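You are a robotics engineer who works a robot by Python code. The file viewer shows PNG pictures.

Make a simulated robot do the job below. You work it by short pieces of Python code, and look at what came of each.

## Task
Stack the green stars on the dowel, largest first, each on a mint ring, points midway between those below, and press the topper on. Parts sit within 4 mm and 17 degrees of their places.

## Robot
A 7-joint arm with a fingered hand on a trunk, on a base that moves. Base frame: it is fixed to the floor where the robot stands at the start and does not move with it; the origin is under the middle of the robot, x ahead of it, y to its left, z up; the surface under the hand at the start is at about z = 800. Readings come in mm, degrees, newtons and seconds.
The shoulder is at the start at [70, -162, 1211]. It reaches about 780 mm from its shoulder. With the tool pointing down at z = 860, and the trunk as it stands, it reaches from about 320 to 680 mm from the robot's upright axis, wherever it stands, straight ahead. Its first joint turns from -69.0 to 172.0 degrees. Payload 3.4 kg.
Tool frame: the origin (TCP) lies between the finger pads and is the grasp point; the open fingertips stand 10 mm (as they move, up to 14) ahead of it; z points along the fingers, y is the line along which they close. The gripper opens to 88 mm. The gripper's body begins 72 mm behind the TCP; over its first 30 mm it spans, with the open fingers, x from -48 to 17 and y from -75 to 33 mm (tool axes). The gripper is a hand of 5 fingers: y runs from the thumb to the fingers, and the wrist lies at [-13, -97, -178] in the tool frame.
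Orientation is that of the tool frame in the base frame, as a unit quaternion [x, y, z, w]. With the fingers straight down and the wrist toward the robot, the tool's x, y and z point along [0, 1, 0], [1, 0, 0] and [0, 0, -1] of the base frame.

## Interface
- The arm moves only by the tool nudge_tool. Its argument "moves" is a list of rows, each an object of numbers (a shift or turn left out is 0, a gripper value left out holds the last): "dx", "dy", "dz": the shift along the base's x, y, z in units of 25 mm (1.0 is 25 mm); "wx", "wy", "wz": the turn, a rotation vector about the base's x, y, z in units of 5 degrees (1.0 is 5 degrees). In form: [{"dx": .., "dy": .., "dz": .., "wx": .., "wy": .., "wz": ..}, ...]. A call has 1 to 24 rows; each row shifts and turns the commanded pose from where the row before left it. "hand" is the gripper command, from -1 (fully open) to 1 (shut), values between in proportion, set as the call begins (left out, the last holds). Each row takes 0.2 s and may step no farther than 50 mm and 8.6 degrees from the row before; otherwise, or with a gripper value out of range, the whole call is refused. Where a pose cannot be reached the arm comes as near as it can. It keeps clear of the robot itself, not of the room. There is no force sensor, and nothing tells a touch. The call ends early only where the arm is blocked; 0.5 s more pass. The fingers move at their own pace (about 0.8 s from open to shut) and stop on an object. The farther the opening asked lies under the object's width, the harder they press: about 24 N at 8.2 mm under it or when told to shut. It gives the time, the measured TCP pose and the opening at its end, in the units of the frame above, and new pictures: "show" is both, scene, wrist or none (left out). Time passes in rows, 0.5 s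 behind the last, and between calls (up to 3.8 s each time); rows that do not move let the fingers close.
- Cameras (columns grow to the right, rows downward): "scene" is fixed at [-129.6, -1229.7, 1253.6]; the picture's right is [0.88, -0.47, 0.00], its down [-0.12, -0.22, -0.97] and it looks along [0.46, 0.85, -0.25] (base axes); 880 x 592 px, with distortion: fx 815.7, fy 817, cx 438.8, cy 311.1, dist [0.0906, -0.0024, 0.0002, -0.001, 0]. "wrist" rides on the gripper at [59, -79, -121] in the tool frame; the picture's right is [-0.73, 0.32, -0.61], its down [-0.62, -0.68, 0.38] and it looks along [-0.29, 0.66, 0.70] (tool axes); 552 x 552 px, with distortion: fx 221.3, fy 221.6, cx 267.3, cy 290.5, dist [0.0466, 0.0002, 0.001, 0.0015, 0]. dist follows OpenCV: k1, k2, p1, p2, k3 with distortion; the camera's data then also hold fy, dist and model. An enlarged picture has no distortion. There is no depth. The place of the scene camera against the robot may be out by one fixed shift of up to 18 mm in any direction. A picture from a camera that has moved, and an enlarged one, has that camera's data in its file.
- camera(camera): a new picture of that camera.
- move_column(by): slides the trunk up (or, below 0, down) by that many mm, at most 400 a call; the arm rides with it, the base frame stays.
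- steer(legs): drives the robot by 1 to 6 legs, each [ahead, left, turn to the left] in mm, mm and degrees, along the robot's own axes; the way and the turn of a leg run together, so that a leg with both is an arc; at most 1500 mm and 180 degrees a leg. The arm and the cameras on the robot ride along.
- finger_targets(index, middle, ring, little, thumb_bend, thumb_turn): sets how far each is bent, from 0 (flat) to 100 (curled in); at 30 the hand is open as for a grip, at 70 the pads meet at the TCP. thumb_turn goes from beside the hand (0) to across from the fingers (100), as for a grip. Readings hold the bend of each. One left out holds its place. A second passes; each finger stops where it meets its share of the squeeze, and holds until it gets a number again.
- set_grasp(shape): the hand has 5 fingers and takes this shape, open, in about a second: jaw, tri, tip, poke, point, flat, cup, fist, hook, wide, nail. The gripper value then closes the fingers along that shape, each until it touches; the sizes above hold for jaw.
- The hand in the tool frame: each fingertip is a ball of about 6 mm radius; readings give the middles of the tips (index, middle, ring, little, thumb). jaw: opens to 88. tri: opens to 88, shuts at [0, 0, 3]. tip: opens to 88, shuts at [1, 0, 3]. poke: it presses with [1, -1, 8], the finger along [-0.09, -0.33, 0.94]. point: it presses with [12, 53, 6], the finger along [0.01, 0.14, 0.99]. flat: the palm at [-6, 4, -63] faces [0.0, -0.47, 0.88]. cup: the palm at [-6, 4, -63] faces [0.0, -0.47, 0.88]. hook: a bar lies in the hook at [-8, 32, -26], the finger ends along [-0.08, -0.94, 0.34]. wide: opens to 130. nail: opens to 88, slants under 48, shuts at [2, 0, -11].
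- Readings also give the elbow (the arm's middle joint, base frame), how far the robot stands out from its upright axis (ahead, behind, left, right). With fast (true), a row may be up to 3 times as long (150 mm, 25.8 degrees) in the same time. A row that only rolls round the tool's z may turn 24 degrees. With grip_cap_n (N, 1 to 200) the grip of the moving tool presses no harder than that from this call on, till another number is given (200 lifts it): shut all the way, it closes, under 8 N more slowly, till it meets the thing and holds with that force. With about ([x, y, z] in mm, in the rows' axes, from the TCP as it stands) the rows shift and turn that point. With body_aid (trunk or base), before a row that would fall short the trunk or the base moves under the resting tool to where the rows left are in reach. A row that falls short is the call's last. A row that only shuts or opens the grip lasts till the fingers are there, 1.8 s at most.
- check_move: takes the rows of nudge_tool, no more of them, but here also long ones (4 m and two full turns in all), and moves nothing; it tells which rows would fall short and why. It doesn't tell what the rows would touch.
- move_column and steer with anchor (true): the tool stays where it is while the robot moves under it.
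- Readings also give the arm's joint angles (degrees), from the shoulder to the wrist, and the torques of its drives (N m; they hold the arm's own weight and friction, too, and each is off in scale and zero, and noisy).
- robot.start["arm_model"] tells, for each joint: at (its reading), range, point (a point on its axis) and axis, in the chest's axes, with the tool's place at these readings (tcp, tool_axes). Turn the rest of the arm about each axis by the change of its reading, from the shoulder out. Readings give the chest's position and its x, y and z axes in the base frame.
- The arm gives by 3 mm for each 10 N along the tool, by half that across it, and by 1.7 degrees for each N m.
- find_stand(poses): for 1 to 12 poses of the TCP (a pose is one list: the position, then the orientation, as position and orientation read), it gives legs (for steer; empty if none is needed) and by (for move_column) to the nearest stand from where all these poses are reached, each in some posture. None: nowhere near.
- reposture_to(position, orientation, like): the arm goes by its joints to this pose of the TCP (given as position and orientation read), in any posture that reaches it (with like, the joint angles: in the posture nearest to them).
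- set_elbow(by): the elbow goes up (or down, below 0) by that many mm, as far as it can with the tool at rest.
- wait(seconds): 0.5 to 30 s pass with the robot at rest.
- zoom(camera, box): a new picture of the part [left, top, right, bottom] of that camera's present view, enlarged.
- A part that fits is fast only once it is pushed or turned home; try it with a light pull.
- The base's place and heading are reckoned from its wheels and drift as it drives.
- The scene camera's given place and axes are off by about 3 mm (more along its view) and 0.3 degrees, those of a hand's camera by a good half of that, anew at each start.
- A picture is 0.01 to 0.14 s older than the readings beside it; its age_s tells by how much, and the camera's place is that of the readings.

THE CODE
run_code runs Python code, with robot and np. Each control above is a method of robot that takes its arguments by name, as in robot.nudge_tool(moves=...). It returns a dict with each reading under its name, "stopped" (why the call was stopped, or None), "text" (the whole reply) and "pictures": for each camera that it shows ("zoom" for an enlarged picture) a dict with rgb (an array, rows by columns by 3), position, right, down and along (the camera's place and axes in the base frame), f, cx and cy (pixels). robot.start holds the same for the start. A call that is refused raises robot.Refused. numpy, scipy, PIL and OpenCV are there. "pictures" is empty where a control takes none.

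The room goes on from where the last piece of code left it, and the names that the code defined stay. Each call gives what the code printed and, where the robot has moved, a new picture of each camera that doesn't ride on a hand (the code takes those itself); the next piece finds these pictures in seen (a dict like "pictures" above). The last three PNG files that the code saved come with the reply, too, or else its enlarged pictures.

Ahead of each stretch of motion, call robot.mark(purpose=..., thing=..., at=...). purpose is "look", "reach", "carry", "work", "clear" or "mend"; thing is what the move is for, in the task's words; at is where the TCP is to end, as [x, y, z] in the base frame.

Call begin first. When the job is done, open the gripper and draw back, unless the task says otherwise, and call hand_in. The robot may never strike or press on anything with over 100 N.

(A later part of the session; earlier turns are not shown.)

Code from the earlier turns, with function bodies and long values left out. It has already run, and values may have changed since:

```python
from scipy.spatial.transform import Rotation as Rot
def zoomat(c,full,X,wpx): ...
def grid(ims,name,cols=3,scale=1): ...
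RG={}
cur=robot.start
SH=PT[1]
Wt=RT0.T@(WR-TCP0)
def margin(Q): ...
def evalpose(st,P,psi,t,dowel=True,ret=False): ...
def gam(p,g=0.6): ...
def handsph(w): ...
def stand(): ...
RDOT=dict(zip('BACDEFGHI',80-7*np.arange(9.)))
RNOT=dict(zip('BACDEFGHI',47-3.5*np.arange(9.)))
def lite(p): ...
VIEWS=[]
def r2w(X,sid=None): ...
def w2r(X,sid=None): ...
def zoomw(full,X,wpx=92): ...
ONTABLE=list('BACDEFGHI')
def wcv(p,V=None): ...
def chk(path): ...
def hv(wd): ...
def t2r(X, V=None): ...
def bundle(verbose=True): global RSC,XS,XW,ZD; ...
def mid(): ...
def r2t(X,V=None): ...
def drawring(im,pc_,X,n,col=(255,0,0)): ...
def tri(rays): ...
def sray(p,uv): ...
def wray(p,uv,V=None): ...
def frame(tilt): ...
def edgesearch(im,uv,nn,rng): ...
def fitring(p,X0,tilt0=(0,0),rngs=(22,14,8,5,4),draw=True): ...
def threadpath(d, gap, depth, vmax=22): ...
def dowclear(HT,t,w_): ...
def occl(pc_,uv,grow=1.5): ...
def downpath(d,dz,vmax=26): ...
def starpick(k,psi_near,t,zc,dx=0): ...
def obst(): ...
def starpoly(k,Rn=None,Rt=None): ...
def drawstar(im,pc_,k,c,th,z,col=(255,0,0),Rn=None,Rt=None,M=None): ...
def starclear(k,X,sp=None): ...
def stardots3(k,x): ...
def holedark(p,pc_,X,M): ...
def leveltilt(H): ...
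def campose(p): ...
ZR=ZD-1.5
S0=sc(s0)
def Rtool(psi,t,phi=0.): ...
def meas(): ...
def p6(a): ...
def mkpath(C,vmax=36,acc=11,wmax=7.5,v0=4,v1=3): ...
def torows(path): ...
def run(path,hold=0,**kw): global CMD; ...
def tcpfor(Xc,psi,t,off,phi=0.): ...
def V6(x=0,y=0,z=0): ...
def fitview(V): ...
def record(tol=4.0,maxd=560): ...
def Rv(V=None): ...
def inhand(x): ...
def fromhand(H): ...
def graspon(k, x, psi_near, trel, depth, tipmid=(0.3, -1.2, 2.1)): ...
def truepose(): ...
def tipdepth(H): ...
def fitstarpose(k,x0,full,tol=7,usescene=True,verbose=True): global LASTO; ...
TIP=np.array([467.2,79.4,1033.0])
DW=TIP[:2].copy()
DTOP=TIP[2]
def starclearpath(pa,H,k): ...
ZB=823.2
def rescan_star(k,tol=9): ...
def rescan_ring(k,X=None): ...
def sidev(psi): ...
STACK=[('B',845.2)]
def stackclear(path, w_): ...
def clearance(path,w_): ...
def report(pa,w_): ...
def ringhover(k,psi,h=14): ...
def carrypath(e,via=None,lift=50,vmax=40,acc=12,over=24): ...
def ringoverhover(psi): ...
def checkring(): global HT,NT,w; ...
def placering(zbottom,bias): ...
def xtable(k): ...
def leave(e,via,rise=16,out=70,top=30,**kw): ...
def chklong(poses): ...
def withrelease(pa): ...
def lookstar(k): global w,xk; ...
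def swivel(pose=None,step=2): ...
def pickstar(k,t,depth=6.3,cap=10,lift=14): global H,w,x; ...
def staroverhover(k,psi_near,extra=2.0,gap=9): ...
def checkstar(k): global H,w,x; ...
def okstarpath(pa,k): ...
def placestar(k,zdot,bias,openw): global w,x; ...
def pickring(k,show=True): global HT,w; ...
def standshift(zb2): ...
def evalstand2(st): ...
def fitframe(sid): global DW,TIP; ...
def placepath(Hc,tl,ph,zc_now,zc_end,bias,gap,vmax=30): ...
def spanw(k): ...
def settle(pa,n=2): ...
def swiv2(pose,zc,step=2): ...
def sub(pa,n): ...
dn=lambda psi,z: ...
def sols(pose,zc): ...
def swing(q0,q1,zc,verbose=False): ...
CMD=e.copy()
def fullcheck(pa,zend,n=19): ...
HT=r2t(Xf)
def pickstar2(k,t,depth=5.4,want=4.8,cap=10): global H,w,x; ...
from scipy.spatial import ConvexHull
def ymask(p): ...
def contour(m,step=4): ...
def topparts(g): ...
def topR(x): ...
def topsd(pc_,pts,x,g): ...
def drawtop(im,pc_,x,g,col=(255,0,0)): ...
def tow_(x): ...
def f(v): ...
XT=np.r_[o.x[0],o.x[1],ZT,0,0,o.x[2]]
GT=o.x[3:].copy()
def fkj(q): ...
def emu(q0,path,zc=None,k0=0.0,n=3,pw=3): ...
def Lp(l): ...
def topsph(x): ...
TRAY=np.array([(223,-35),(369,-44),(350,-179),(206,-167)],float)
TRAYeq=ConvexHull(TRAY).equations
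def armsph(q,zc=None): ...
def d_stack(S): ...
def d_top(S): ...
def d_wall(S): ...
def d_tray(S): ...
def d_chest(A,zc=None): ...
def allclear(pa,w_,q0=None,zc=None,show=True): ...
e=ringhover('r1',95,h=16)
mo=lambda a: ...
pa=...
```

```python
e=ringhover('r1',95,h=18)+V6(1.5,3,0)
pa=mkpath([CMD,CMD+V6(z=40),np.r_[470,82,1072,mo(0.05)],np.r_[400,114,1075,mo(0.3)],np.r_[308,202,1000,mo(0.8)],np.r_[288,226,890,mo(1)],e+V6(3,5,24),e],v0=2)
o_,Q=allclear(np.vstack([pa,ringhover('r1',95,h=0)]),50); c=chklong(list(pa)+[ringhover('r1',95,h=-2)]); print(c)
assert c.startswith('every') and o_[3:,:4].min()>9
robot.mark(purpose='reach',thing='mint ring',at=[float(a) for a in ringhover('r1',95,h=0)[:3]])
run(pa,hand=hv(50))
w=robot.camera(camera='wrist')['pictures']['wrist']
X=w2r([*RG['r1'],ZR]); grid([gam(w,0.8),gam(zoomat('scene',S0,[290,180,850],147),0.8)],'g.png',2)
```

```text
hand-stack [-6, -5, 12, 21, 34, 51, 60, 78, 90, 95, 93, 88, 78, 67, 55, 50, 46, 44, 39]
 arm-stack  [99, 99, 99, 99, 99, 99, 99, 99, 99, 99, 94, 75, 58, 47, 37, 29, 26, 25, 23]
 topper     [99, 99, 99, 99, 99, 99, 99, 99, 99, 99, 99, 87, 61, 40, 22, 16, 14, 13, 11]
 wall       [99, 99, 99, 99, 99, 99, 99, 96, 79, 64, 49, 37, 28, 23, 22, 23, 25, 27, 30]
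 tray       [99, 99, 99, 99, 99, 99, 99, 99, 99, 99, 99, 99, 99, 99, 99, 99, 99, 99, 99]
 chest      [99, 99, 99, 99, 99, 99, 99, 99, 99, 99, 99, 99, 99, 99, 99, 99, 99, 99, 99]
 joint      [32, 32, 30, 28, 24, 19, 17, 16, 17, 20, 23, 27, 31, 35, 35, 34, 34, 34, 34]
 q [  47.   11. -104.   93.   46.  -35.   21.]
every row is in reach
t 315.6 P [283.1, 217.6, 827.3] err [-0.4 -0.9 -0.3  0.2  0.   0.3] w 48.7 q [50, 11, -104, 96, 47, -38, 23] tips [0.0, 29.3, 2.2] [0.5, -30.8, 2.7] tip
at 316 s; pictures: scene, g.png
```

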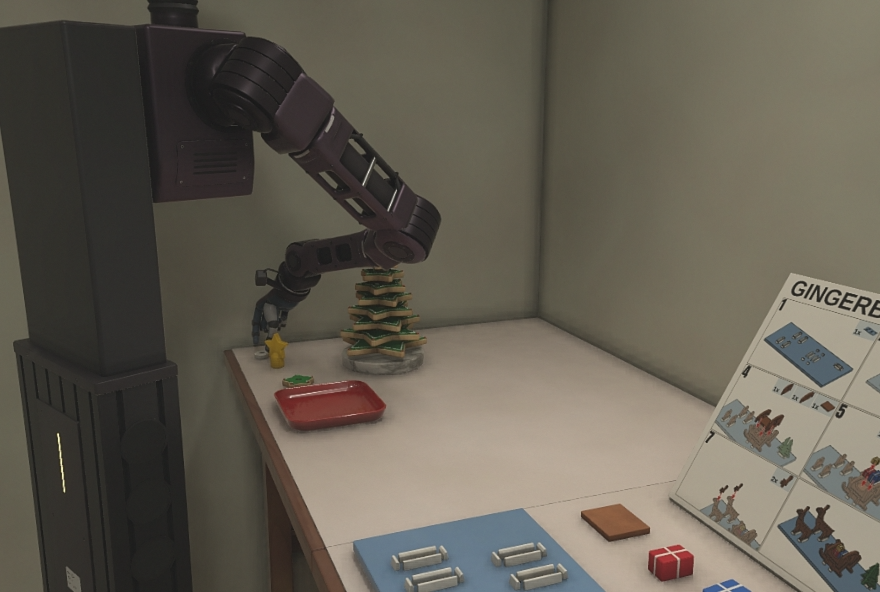

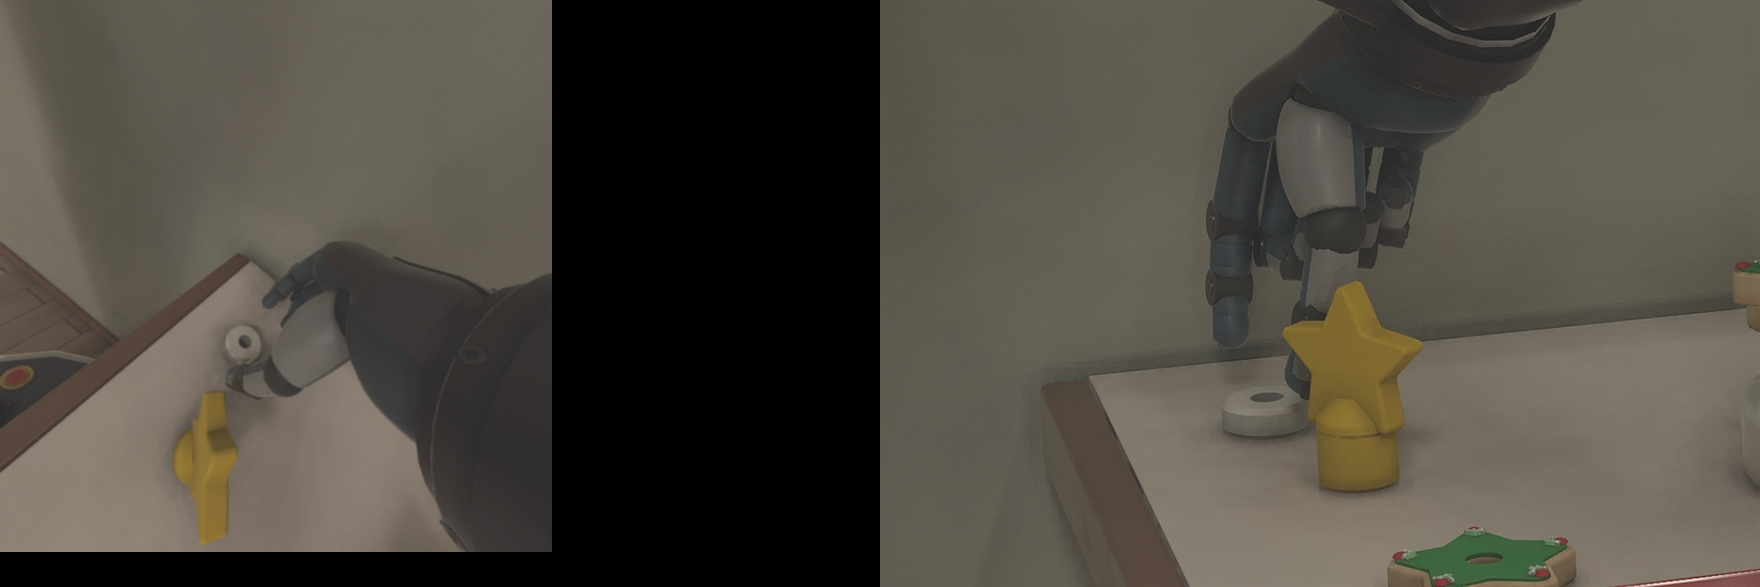

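```python
w=record(); zw2=zoomw(w,[289,149,840],184); pcw2=wcv(zw2); cw2=contour(ymask(zw2),3)
pickring('r1')
w=record(); zw3=zoomw(w,[289,149,840],200); pcw3=wcv(zw3)
b=gam(zw2,0.7).copy(); drawtop(b,pcw2,XT,GT); c_=gam(zw3,0.7).copy(); drawtop(c_,pcw3,XT,GT); grid([b,c_],'h.png',2)
e=ringoverhover(72); mo=lambda a:CMD[3:]+(e[3:]-CMD[3:])*a
pa=settle(mkpath([CMD,CMD+V6(2,4,30),np.r_[286,222,900,mo(0)],np.r_[310,195,1020,mo(0.25)],np.r_[400,120,1078,mo(0.7)],e+V6(z=20),e+V6(z=9),e],vmax=40,acc=12),1)
o_,Q=allclear(pa,28); print(fullcheck(pa,990)); print(pa[:,:3].round().astype(int).tolist())
```

```text
view 95 dots 0 true-cmd [-0.1  -0.08 -0.31]
view 96 dots 0 true-cmd [-0.1  -0.08 -0.31]
ring r1 [280.49 215.89 811.03] vs scene [-0.41  0.79  0.  ] 5.17 1.0
shift [ -1.81  -2.12 -17.29]
t 316.7 P [280.8, 217.0, 810.1] err [-0.9  0.6 -0.2  0.2  0.   0.2] w 40.8 q [48, 10, -104, 93, 46, -36, 21] tips [0.1, 27.1, 2.9] [-0.2, -27.1, 1.6] tip
t 318.3 P [281.1, 216.8, 810.1] err [-0.6  0.4 -0.2  0.1  0.   0.2] w 21.5 q [48, 10, -104, 93, 46, -36, 21] tips [0.8, 16.1, 4.0] [-0.3, -18.9, 1.9] tip
view 97 dots 0 true-cmd [ 0.1   1.44 -0.01]
held [280.18 216.63 811.26] [0.    0.011 1.   ] 0.93 tool [ 1.87 -1.05 -0.48] tips under top [4.67, 2.77]
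view 98 dots 0 true-cmd [ 0.1   1.44 -0.01]
 hand-stack [39, 39, 43, 49, 60, 76, 93, 99, 99, 99, 80, 61, 40, 28, 19, 13]
 arm-stack  [23, 23, 24, 29, 43, 57, 77, 99, 99, 99, 99, 99, 99, 99, 99, 99]
 topper     [15, 15, 18, 22, 32, 58, 87, 99, 99, 99, 99, 99, 99, 99, 99, 99]
 wall       [29, 29, 28, 26, 26, 29, 37, 49, 65, 83, 99, 99, 99, 99, 99, 99]
 tray       [99, 99, 99, 99, 99, 99, 99, 99, 99, 99, 99, 99, 99, 99, 99, 99]
 chest      [99, 99, 99, 99, 99, 99, 99, 99, 99, 99, 99, 99, 99, 99, 99, 99]
 joint      [34, 34, 34, 35, 36, 32, 26, 21, 17, 14, 14, 15, 17, 19, 21, 21]
 q [ 72.  49. -82. 123.  77. -53.  23.]
every row is in reach
[[282, 216, 810], [282, 216, 810], [282, 218, 820], [284, 219, 842], [286, 219, 876], [291, 216, 915], [298, 208, 953], [310, 197, 989], [329, 180, 1020], [353, 160, 1044], [381, 138, 1061], [412, 116, 1071], [439, 99, 1072], [459, 87, 1067], [468, 82, 1057], [468, 82, 1049]]
at 318 s; pictures: scene, g.png, h.png
```

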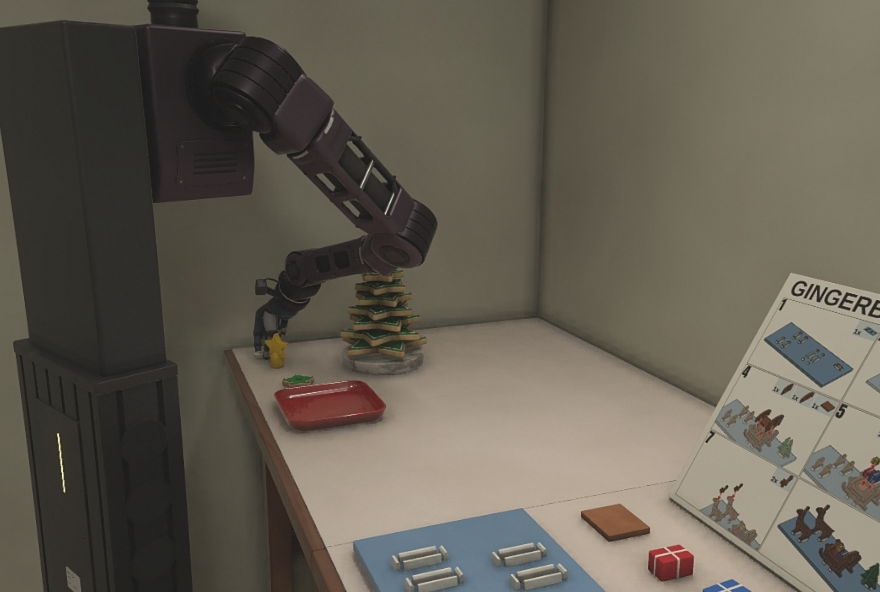

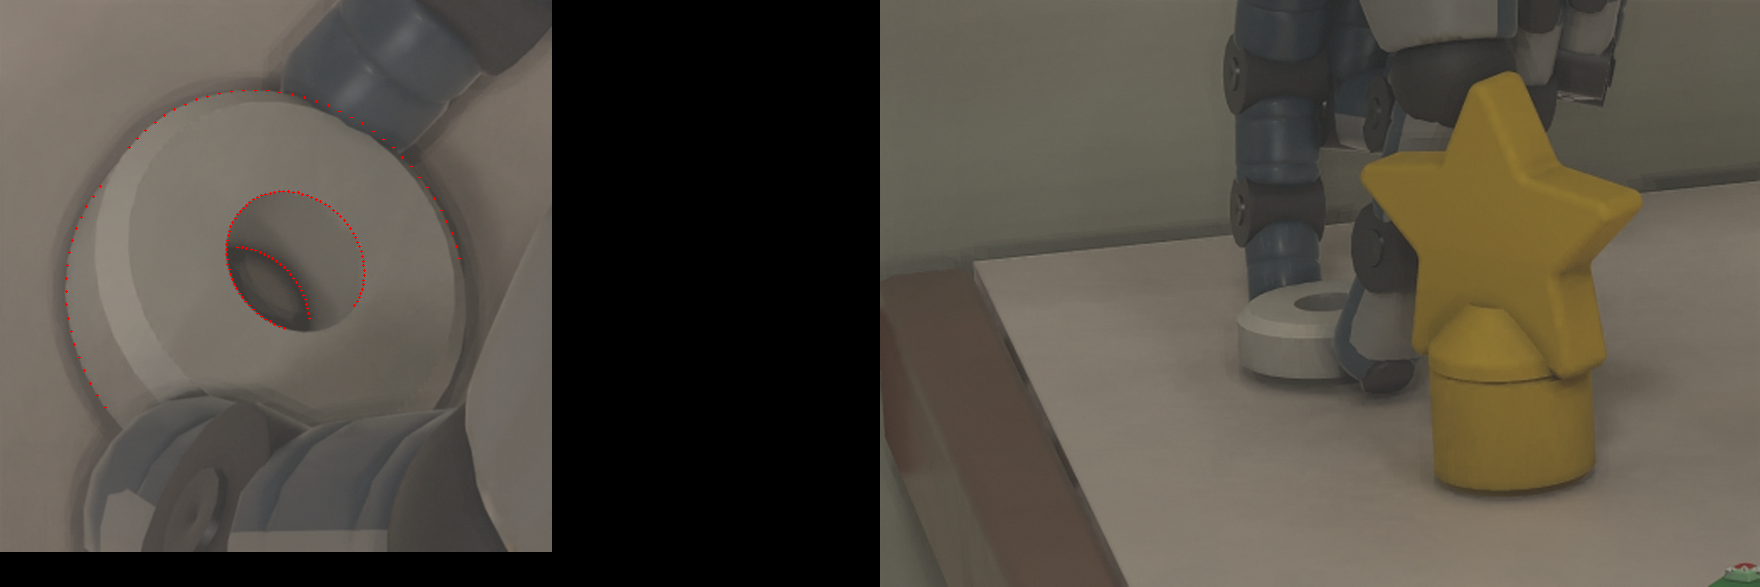

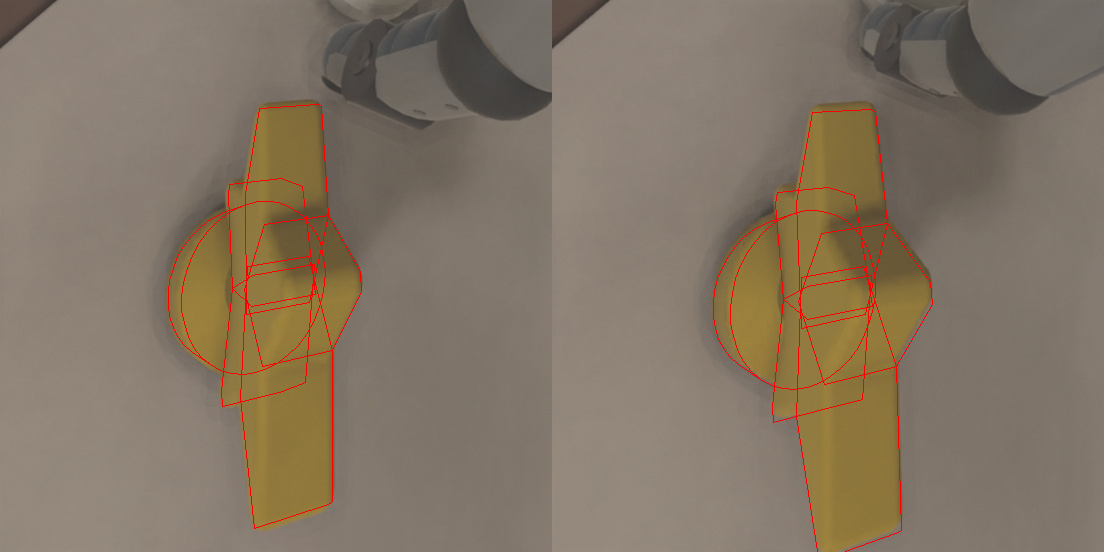

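```python
robot.mark(purpose='carry',thing='mint ring',at=[float(e[0]),float(e[1]),1002.])
run(pa)
checkring()
```

```text
t 321.8 P [466.3, 82.2, 1049.4] err [-1.9 -0.  -0.1 -0.1  0.2 -0.1] w 22.8 q [72, 48, -81, 123, 76, -53, 24] tips [0.3, 16.2, 2.5] [-0.3, -18.9, 1.9] tip
view 99 dots 2 true-cmd [-0.28  0.44 -0.33]
ring [ 466.04   82.08 1050.14] off tip [-0.79  0.06 12.14] [-0.    -0.009  1.   ] 0.96 tool [ 1.77 -1.14 -0.59] was [ 1.87 -1.05 -0.48]
at 322 s; pictures: scene, g.png
```

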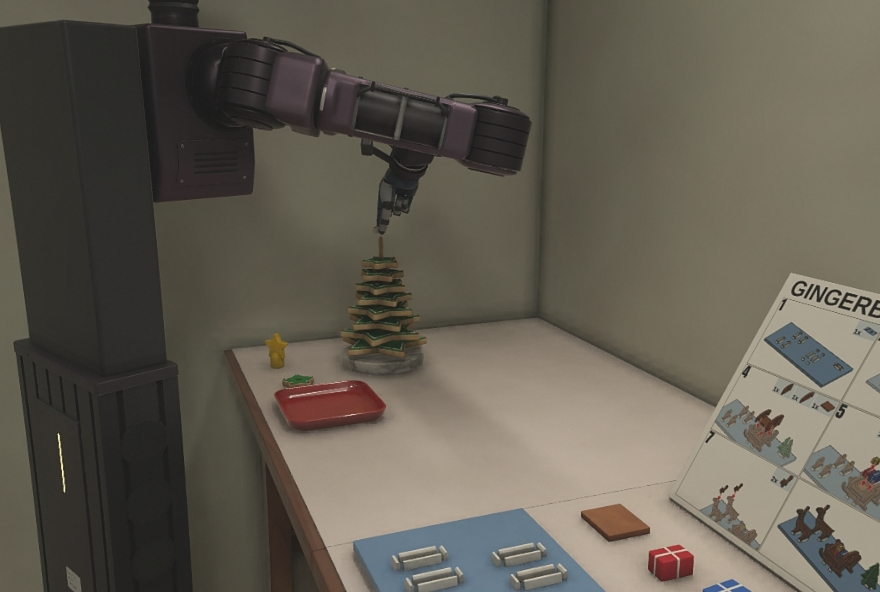

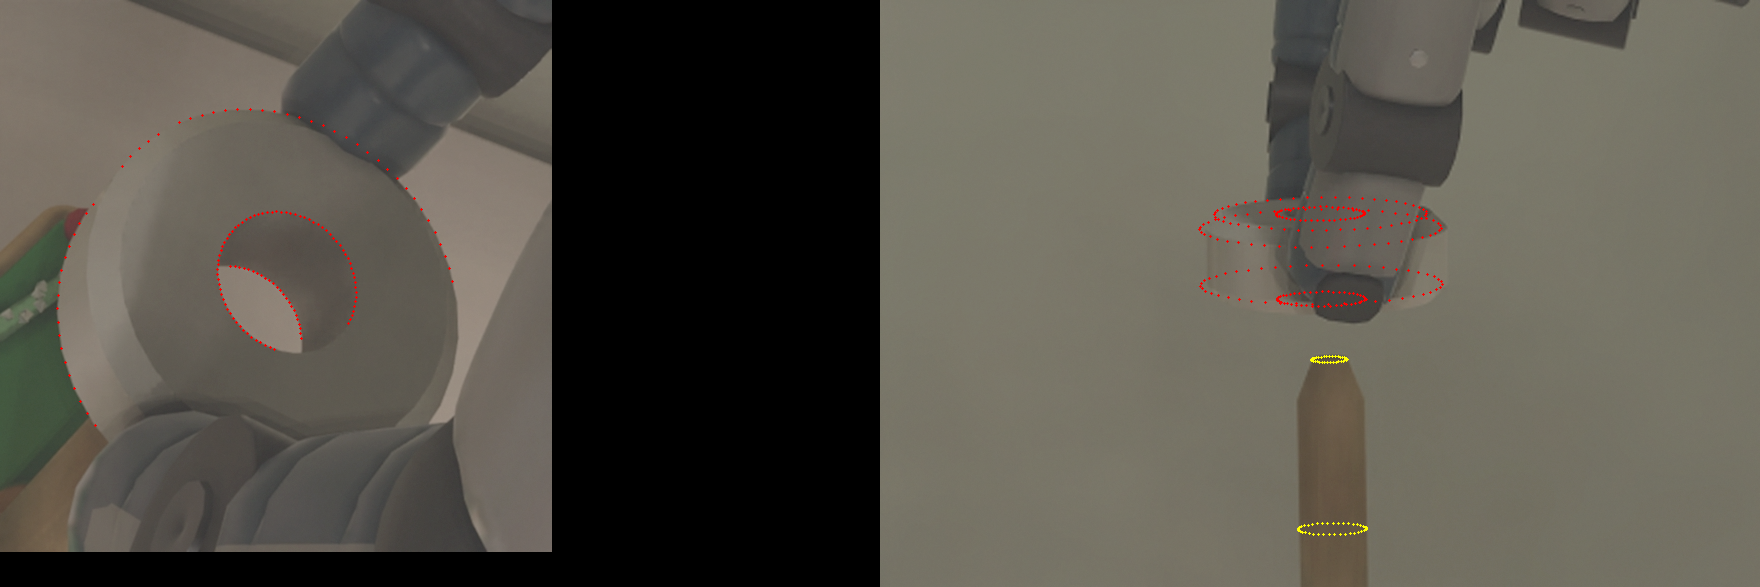

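```python
placering(STACK[-1][1]+0.1,[0.2,0.5,-0.3])
w=record(); Xh=t2r(HT); p=zoomw(w,Xh,70); s=zoomat('scene',S0,r2w(Xh),90); grid([gam(p,0.8),gam(s,0.8)],'g.png',2); print(Xh.round(2))
k='I'; print(spanw(k),RDOT[k],RNOT[k],xtable(k))
for pn in (60,132):
  for t in (20,12,4):
    G=graspon(k,xtable(k),pn,t,5.0); e=G+V6(z=16); mo=lambda a:CMD[3:]+(e[3:]-CMD[3:])*a
    pa=mkpath([CMD,CMD+V6(z=40),np.r_[468,80,1068,mo(0.05)],np.r_[400,62,1070,mo(0.3)],np.r_[305,35,980,mo(0.8)],np.r_[e[:2],880,mo(1)],e+V6(z=24),e],v0=2)
    o_,Q=allclear(np.vstack([pa,G]),50,show=False); print(pn,t,len(pa),'end',o_[-1].round(),'min',o_[3:].min(0).round(),Q[-1].round(),chklong(sub(pa,20)+[G])[:60])
```

```text
10 [ 0.3 -0.1 -1.7  0.   0.   0. ] every row is in reach
t 324.0 P [467.7, 81.1, 1001.3] err [-0.8 -1.   0.  -0.1  0.2 -0.1] w 22.5 q [67, 48, -85, 120, 71, -48, 22] tips [0.3, 16.2, 2.5] [-1.0, -18.0, 2.0] tip
view 100 dots 2 true-cmd [ 0.13 -0.5   0.13]
[ 466.76   81.03 1002.41]
36.69409363431186 23.834360404364247 19.0 [289.31424847  33.07307571 812.52522324   0.           0.           5.79770885]
60 20 16 end [ 34. 137.  69. 218.  31. 145.  24.] min [ 23. 137.  64. 146.  31.  44.  -6.] [ 25.  49. -93. 120.   3. -34.  62.] row 6, 7, 8, 9 (row 6: joint 4 at its end (1 is at the shoul
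60 12 16 end [ 40. 146.  67. 218.  33. 128.  21.] min [ 23. 146.  64. 146.  33.  37.  -8.] [ 26.  47. -97. 123.  -6. -45.  66.] row 6, 7, 8, 9 (row 6: joint 4 at its end (1 is at the shoul
60 4 16 end [ 46. 155.  64. 219.  34. 114.  19.] min [ 23. 155.  64. 146.  34.  32. -10.] [  29.   43. -103.  125.  -13.  -56.   68.] row 6, 7, 8, 9 (row 6: joint 4 at its end (1 is at the shoul
132 20 16 end [ -5.  -2.  31. 178.  50. 187.  29.] min [ -5.  -2.  31. 147.  50. 114.  12.] [  47.   31. -101.   99.   90.  -52.  -50.] every row is in reach
132 12 16 end [ 17.  23.  35. 184.  50. 179.  36.] min [ 17.  23.  35. 147.  50. 100.   9.] [  48.   34. -104.  106.   81.  -45.  -46.] every row is in reach
132 4 16 end [ 38.  47.  40. 190.  50. 169.  33.] min [ 25.  47.  40. 147.  50.  87.   6.] [  49.   36. -107.  111.   69.  -39.  -41.] every row is in reach
at 324 s; pictures: scene, g.png
```

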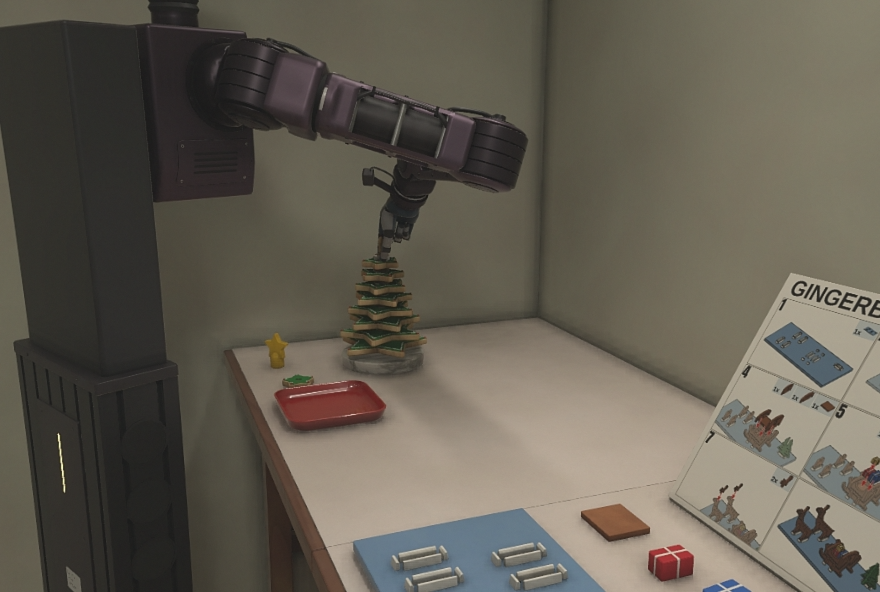

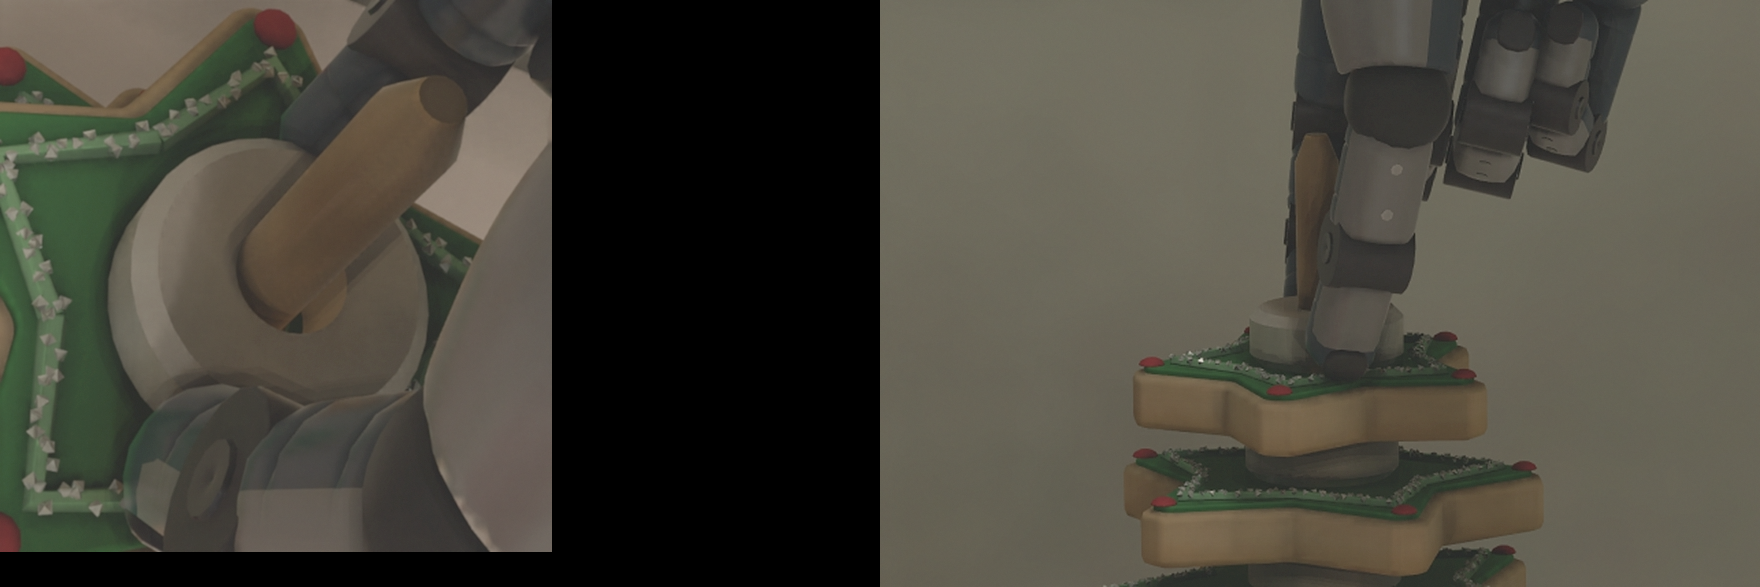

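```python
ptip=zoomw(w,TIP,46); VTIP1=(lite(ptip),VIEWS[-1],ptip['rgb'].copy())
G=graspon(k,xtable(k),60,20,5.0); e=G+V6(z=16); print(G.round(1))
for pk in (75,85,95):
    pa=withrelease(mkpath([CMD,CMD+V6(z=30),np.r_[468,76,1058,72,16,0],np.r_[440,25,1058,(72+pk)/2,20,0],np.r_[370,0,970,pk,22,0],np.r_[305,24,885,66,20,0],e+V6(z=22),e],v0=1))
    o_,Q=allclear(np.vstack([pa,G]),50); print(len(pa),chklong(list(pa)+[G])[:80]); print(clearance(pa,50)[:30].round().astype(int).tolist())
qI=Q[-1]
for psi in (34,44,54):
  for t in (0,10,20):
    P=np.r_[289,148.7,838,psi,t,0]
    pa2=mkpath([np.r_[470,82,1050,106,20,0],np.r_[400,120,1050,90,t,0],np.r_[300,148,950,psi+10,t,0],P+V6(z=40),P])
    o_,Q=allclear(pa2,30,q0=[75,45,-85,100,105,-50,-20],show=False); print(psi,t,'end',o_[-1].round(),'min',o_[3:].min(0).round(),Q[-1].round(),round(evalpose(stand(),P[:3],psi,t)))
```

```text
[297.6  29.6 809.4  59.8  20.    0. ]
 hand-stack [-1, 0, 5, 10, 14, 15, 33, 33, 35, 39, 43, 47, 47, 45, 41, 40, 34]
 arm-stack  [99, 99, 99, 99, 99, 99, 99, 99, 99, 99, 99, 99, 99, 99, 99, 99, 99]
 topper     [99, 99, 99, 99, 99, 99, 99, 99, 99, 99, 99, 86, 70, 65, 66, 67, 69]
 wall       [99, 99, 99, 99, 99, 99, 99, 99, 99, 99, 99, 99, 99, 99, 99, 99, 99]
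 tray       [99, 99, 99, 99, 99, 99, 99, 99, 99, 99, 95, 70, 51, 40, 36, 35, 31]
 chest      [99, 99, 99, 99, 99, 99, 99, 99, 99, 95, 89, 98, 99, 99, 99, 99, 99]
 joint      [24, 24, 24, 22, 20, 16, 12, 10, 8, 7, 8, 9, 12, 16, 19, 20, 24]
 q [ 17.  49. -84. 120.   9. -34.  52.]
16 every row is in reach
[5, 5, 5, 5, 5, 5, 5, 5, 5, 5, 5, 7, 9, 13, 14, 12, 13, 8, 6, 8, 14, 18, 23, 30, 37, 40, 43, 46, 49, 52]
 hand-stack [-1, 0, 5, 10, 14, 16, 34, 35, 31, 36, 40, 45, 47, 45, 41, 40, 34]
 arm-stack  [99, 99, 99, 99, 99, 99, 99, 99, 99, 99, 99, 99, 99, 99, 99, 99, 99]
 topper     [99, 99, 99, 99, 99, 99, 99, 99, 99, 99, 99, 85, 70, 65, 66, 67, 69]
 wall       [99, 99, 99, 99, 99, 99, 99, 99, 99, 99, 99, 99, 99, 99, 99, 99, 99]
 tray       [99, 99, 99, 99, 99, 99, 99, 99, 99, 99, 95, 70, 51, 40, 36, 35, 31]
 chest      [99, 99, 99, 99, 99, 99, 99, 99, 99, 99, 93, 99, 99, 99, 99, 99, 99]
 joint      [24, 24, 24, 22, 21, 18, 15, 13, 11, 10, 9, 10, 12, 16, 19, 20, 24]
 q [ 16.  49. -82. 120.  10. -34.  50.]
16 every row is in reach
[5, 5, 5, 5, 5, 5, 5, 5, 5, 5, 5, 7, 9, 13, 14, 12, 13, 8, 6, 9, 15, 19, 25, 32, 36, 37, 40, 43, 45, 46]
 hand-stack [-1, 0, 5, 8, 15, 14, 33, 35, 26, 29, 35, 41, 45, 46, 44, 41, 40, 34]
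 arm-stack  [99, 99, 99, 99, 99, 99, 99, 99, 99, 99, 99, 99, 99, 99, 99, 99, 99, 99]
 topper     [99, 99, 99, 99, 99, 99, 99, 99, 99, 99, 99, 99, 80, 68, 65, 66, 67, 69]
 wall       [99, 99, 99, 99, 99, 99, 99, 99, 99, 99, 99, 99, 99, 99, 99, 99, 99, 99]
 tray       [99, 99, 99, 99, 99, 99, 99, 99, 99, 99, 99, 84, 64, 48, 39, 36, 35, 31]
 chest      [99, 99, 99, 99, 99, 99, 99, 99, 99, 99, 99, 96, 99, 99, 99, 99, 99, 99]
 joint      [24, 24, 24, 23, 21, 20, 18, 17, 15, 14, 11, 10, 11, 13, 16, 19, 20, 24]
 q [ 15.  49. -80. 120.  11. -34.  49.]
17 every row is in reach
[5, 5, 5, 5, 5, 5, 5, 5, 5, 5, 5, 6, 8, 11, 15, 14, 14, 9, 7, 8, 12, 15, 21, 27, 33, 33, 34, 35, 38, 39]
34 0 end [ 64. 113.  -3. 105. 154.  86. -15.] min [ 21. 111.  -3. 104. 154.  37. -21.] [  38.   10. -110.  115.   -5.  -96.   95.] 2
34 10 end [ 57. 126.  -0. 113. 148.  94.  -3.] min [ 27. 126.  -0. 110. 148.  50. -10.] [  34.   17. -105.  118.   -9.  -84.   96.] 19
34 20 end [ 49. 132.  -0. 115. 133. 104.  11.] min [ 29. 119.  -0. 114. 133.  66.   4.] [ 28.  24. -98. 119. -12. -70.  95.] 24
44 0 end [ 64. 114.  -3. 103. 156.  90.  -7.] min [ 21. 114.  -3. 102. 156.  45. -14.] [  39.   13. -109.  117.   -5.  -88.   87.] 17
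44 10 end [ 57. 122.  -0. 109. 147. 100.   5.] min [ 27. 122.  -0. 108. 147.  62.  -1.] [  35.   20. -104.  119.   -6.  -76.   87.] 19
44 20 end [ 47. 118.   1. 113. 132. 109.  19.] min [ 33. 113.   1. 112. 132.  80.   9.] [ 30.  26. -97. 119.  -6. -62.  86.] 22
54 0 end [ 66. 113.  -3. 101. 156.  95.   1.] min [ 23. 113.  -3. 101. 156.  54.  -6.] [  40.   16. -109.  118.   -4.  -80.   78.] 17
54 10 end [ 58. 113.  -0. 106. 146. 108.  13.] min [ 30. 113.  -0. 105. 146.  74.   7.] [  37.   22. -103.  119.   -2.  -68.   77.] 16
54 20 end [ 47. 101.   2. 111. 132. 118.  26.] min [ 33. 101.   2. 109. 132.  87.  12.] [ 33.  28. -96. 118.   2. -54.  75.] 27
at 324 s; pictures: scene, 2764_zoom.png
```

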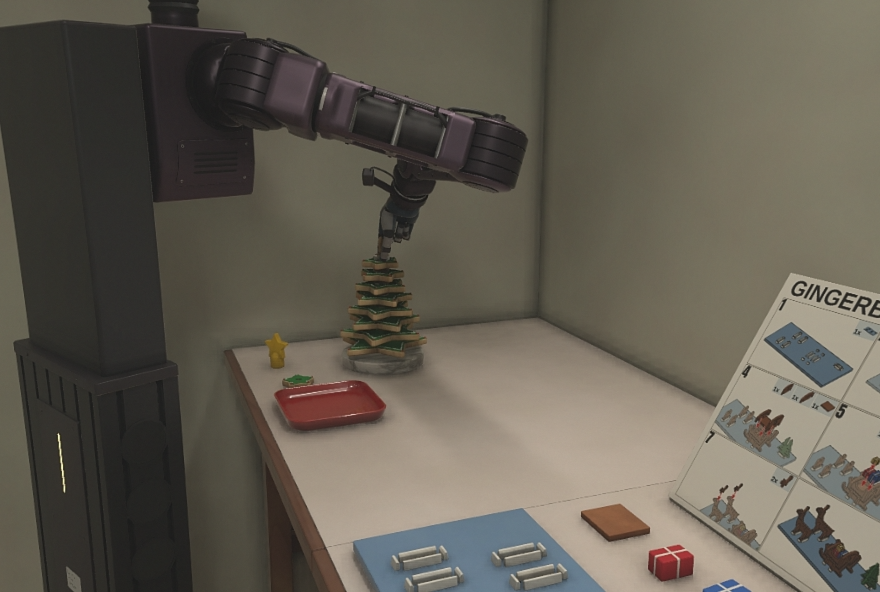

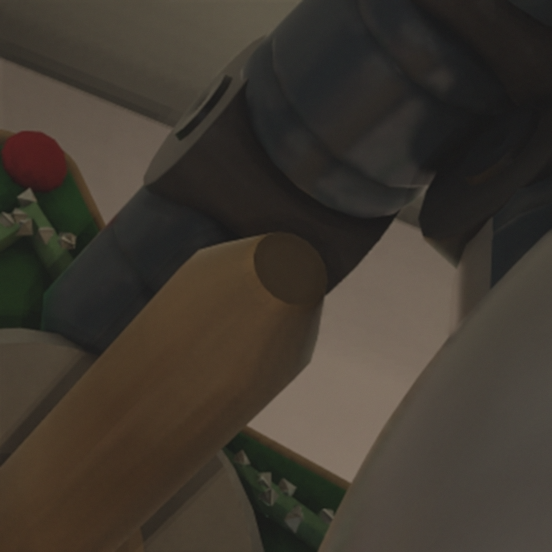

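```python
pa=withrelease(mkpath([CMD,CMD+V6(z=30),np.r_[474,78,1066,72,16,0],np.r_[448,25,1062,79,20,0],np.r_[372,0,970,85,22,0],np.r_[305,24,885,66,20,0],e+V6(z=22),e],v0=1))
o_,Q=allclear(np.vstack([pa,G]),50); c=chklong(list(pa)+[G]); print(len(pa),c); cl=clearance(pa,50); print(cl[:30].round().astype(int).tolist())
assert c.startswith('every') and cl[12:].min()>8
robot.mark(purpose='reach',thing='green star',at=[float(a) for a in G[:3]])
run(pa,hand=hv(spanw(k)+13))
lookstar(k)
```

```text
hand-stack [-1, 0, 5, 9, 19, 18, 26, 30, 29, 31, 36, 41, 46, 47, 45, 41, 40, 34]
 arm-stack  [99, 99, 99, 99, 99, 99, 99, 99, 99, 99, 99, 99, 99, 99, 99, 99, 99, 99]
 topper     [99, 99, 99, 99, 99, 99, 99, 99, 99, 99, 99, 99, 82, 68, 65, 66, 67, 69]
 wall       [99, 99, 99, 99, 99, 99, 99, 99, 99, 99, 99, 99, 99, 99, 99, 99, 99, 99]
 tray       [99, 99, 99, 99, 99, 99, 99, 99, 99, 99, 99, 89, 66, 49, 39, 36, 35, 31]
 chest      [99, 99, 99, 99, 99, 99, 99, 99, 99, 99, 99, 94, 99, 99, 99, 99, 99, 99]
 joint      [24, 24, 24, 23, 22, 20, 17, 15, 13, 11, 10, 9, 10, 13, 16, 19, 20, 24]
 q [ 16.  49. -82. 120.  10. -34.  50.]
17 every row is in reach
[5, 5, 5, 5, 5, 5, 5, 5, 5, 5, 5, 6, 8, 13, 18, 18, 19, 14, 11, 11, 14, 13, 15, 19, 25, 31, 35, 37, 40, 42]
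t 328.4 P [297.2, 28.1, 825.1] err [-0.4 -1.5 -0.3  0.   0.3 -0. ] w 50.2 q [17, 50, -82, 124, 11, -37, 50] tips [0.5, 31.1, 3.1] [0.1, -32.0, 3.9] tip
view 101 dots 4 true-cmd [-0.03 -1.02 -1.51]
dots of I seen 4 clear [5.94, 6.24]
at 328 s; pictures: scene, g.png
```

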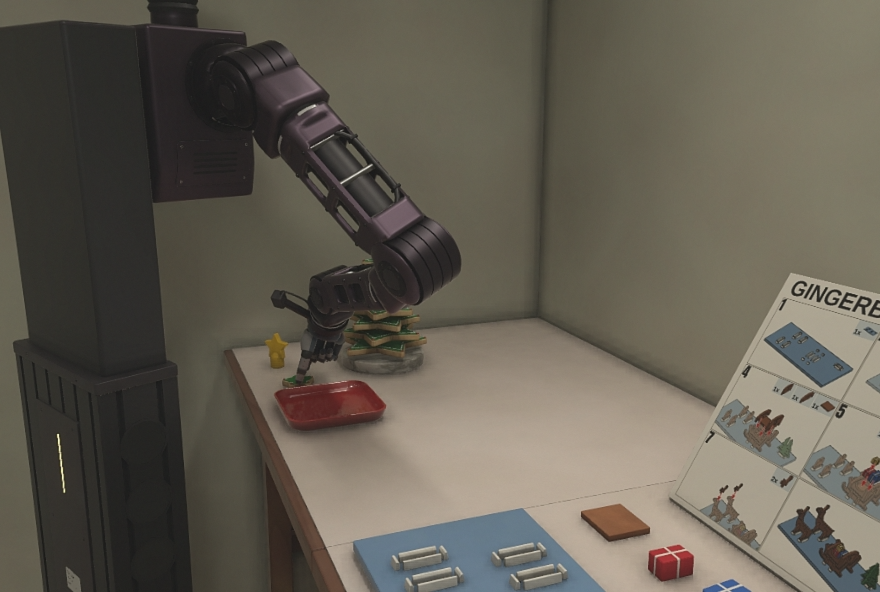

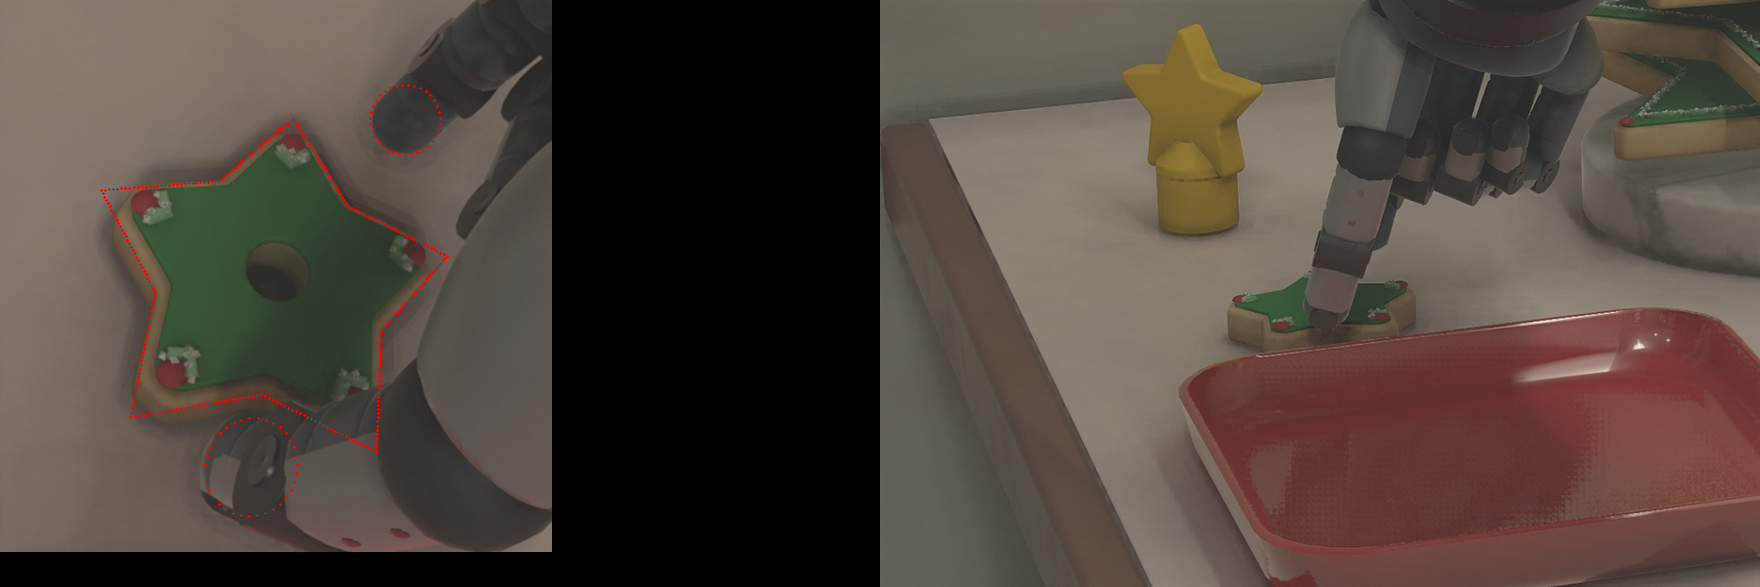

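```python
xk=xtable(k); G=graspon(k,xk,CMD[3],20,5.0,tipmid=[0.3,mid()[1],2.0]); d=G-truepose(); d[3:]=0; d[2]=810.2-CMD[2]; print(d.round(2))
D=d*[1,1,0,0,0,0]; dz=V6(z=d[2])
pa=np.array([CMD,CMD+D*0.8+dz*0.15,CMD+D+dz*0.42,CMD+D+dz*0.7,CMD+D+dz*0.9,CMD+D+dz]); assert chk(pa).startswith('every')
run(pa,grip_cap_n=10)
w=record(); zt_=0.5*(truepose()[2]+cur['position'][2]); c=float(np.clip(809.8-zt_,-1.2,1.2)); print(zt_,c)
if abs(c)<0.45: run([CMD],hold=1,hand=1)
else: run([CMD,CMD+V6(z=c)],hold=3,hand=1)
ONTABLE.remove(k)
w=record(); x=fitstarpose(k,xk,w,tol=4); H=inhand(x); print(H[0].round(2),np.round(leveltilt(H),2),'depth',tipdepth(H))
p=zoomw(w,x[:3],110); s=zoomat('scene',S0,r2w(x[:3]),90); grid([gam(p,0.8),gam(s,0.8)],'g.png',2)
e=staroverhover(k,106,extra=2); print(e.round(1))
pa=settle(mkpath([CMD,CMD+V6(z=40),np.r_[315,25,915,72,e[4],0],np.r_[368,20,1020,92,e[4],0],np.r_[430,50,1085,103,e[4],e[5]],e+V6(z=22),e+V6(z=10),e],vmax=40,acc=12),1)
o_,Q=allclear(pa,36); print(okstarpath(pa,k),fullcheck(pa,1000))
```

```text
[ -0.38   0.39 -15.2    0.     0.     0.  ]
t 329.8 P [295.8, 28.8, 811.0] err [-1.4 -1.2  0.8  0.1  0.3 -0. ] w 50.2 q [16, 49, -82, 121, 10, -35, 50] tips [0.5, 31.1, 3.1] [0.1, -32.0, 3.9] tip
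view 102 dots 3 true-cmd [-0.68 -0.42 -0.24]
810.4795113084252 -0.6795113084252762
t 331.6 P [297.2, 28.6, 809.8] err [-0.  -1.4  0.3  0.1  0.2  0.1] w 31.5 q [16, 49, -82, 121, 10, -35, 50] tips [-0.1, 18.6, 3.5] [1.0, -24.7, 1.9] tip
view 103 dots 0 true-cmd [-0.14 -0.72  0.3 ]
star I [286.99  31.29 813.39   0.25  -0.82   5.38] [('w0', 0.18), ('s0', 0.69), ('w1', 0.16), ('w2', 0.05), ('s2', 0.77), ('w3', 0.08), ('s3', 0.35), ('h5', 0.1)]
[10.38 -3.35  0.03] [20.84 -0.67] depth [7.23, 4.83]
[ 474.4   87.7 1048.9  106.9   22.8    0.7]
 hand-stack [35, 35, 38, 42, 45, 45, 41, 38, 43, 38, 50, 39, 32, 20, 15]
 arm-stack  [99, 99, 99, 99, 99, 99, 99, 99, 99, 99, 99, 99, 99, 99, 99]
 topper     [72, 72, 71, 70, 75, 96, 99, 99, 99, 99, 99, 99, 99, 99, 99]
 wall       [99, 99, 99, 99, 99, 99, 99, 99, 99, 99, 99, 99, 99, 99, 99]
 tray       [35, 35, 39, 44, 62, 92, 99, 99, 99, 99, 99, 99, 99, 99, 99]
 chest      [99, 99, 99, 99, 99, 90, 89, 99, 99, 99, 99, 99, 99, 99, 99]
 joint      [24, 24, 22, 17, 12, 9, 8, 10, 13, 20, 19, 14, 12, 12, 12]
 q [ 75.  36. -83.  96. 116. -69. -31.]
 least height over tip 29.1
True every row is in reach
at 332 s; pictures: scene, g.png
```

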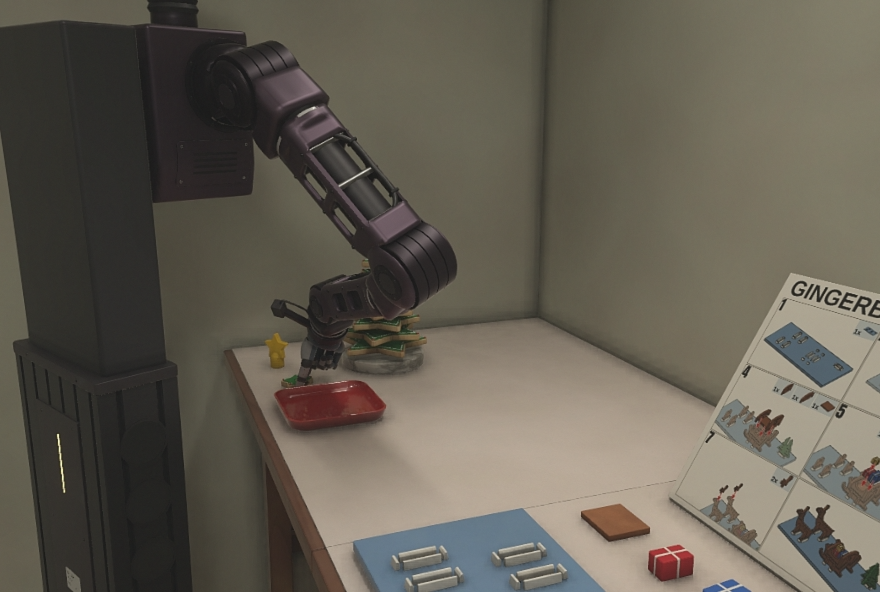

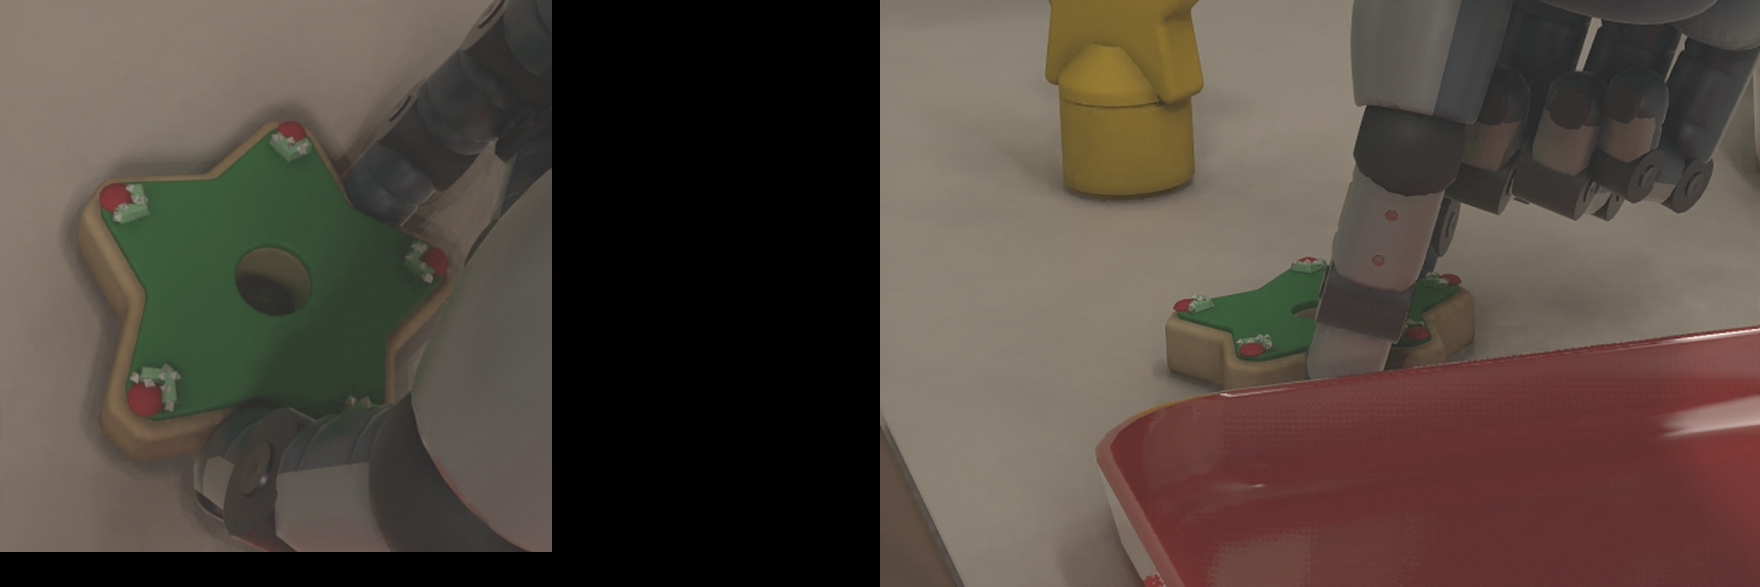

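```python
RDOT['I']*=1.010
x=fitstarpose(k,x,w,tol=4); H=inhand(x); print(H[0].round(2),np.round(leveltilt(H),2),'depth',tipdepth(H))
e=staroverhover(k,106,extra=1.5); print(e.round(1))
pa=settle(mkpath([CMD,CMD+V6(z=40),np.r_[315,25,915,72,e[4],0],np.r_[368,20,1020,92,e[4],0],np.r_[430,50,1085,103,e[4],e[5]],e+V6(z=22),e+V6(z=10),e],vmax=40,acc=12),1)
c=fullcheck(pa,1000); assert okstarpath(pa,k) and c.startswith('every')
robot.mark(purpose='carry',thing='green star',at=[float(e[0]),float(e[1]),1010.])
run(pa); checkstar(k)
```

```text
star I [287.23  31.58 812.77  -0.2   -0.44   5.45] [('w0', 0.12), ('s0', 0.16), ('w1', 0.16), ('w2', 0.1), ('s2', 0.5), ('w3', 0.09), ('s3', 0.14), ('h5', 0.14)]
[10.11 -2.97  0.58] [20.73 -0.1 ] depth [6.38, 4.42]
[ 474.5   87.4 1049.6  106.9   22.2    0.1]
 least height over tip 29.0
t 334.9 P [472.7, 87.0, 1048.3] err [-1.8 -0.4 -1.3 -0.3  0.2  0. ] w 30.0 q [75, 37, -83, 97, 115, -68, -30] tips [-0.4, 20.4, 3.8] [1.3, -25.5, 3.1] tip
view 104 dots 0 true-cmd [-1.1   1.03 -1.37]
star I [ 464.81   83.8  1050.07   -0.6    -0.15   52.11] [('w0', 0.06), ('w1', 0.11), ('w2', 0.09), ('s2', 0.74), ('w3', 0.1), ('s3', 0.31), ('h5', 0.1)]
[ 9.55 -1.94  1.97] level at [22.36  0.41] depth [5.32, 4.35] off tip [-2.    1.67 10.87]
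at 335 s; pictures: scene, g.png
```

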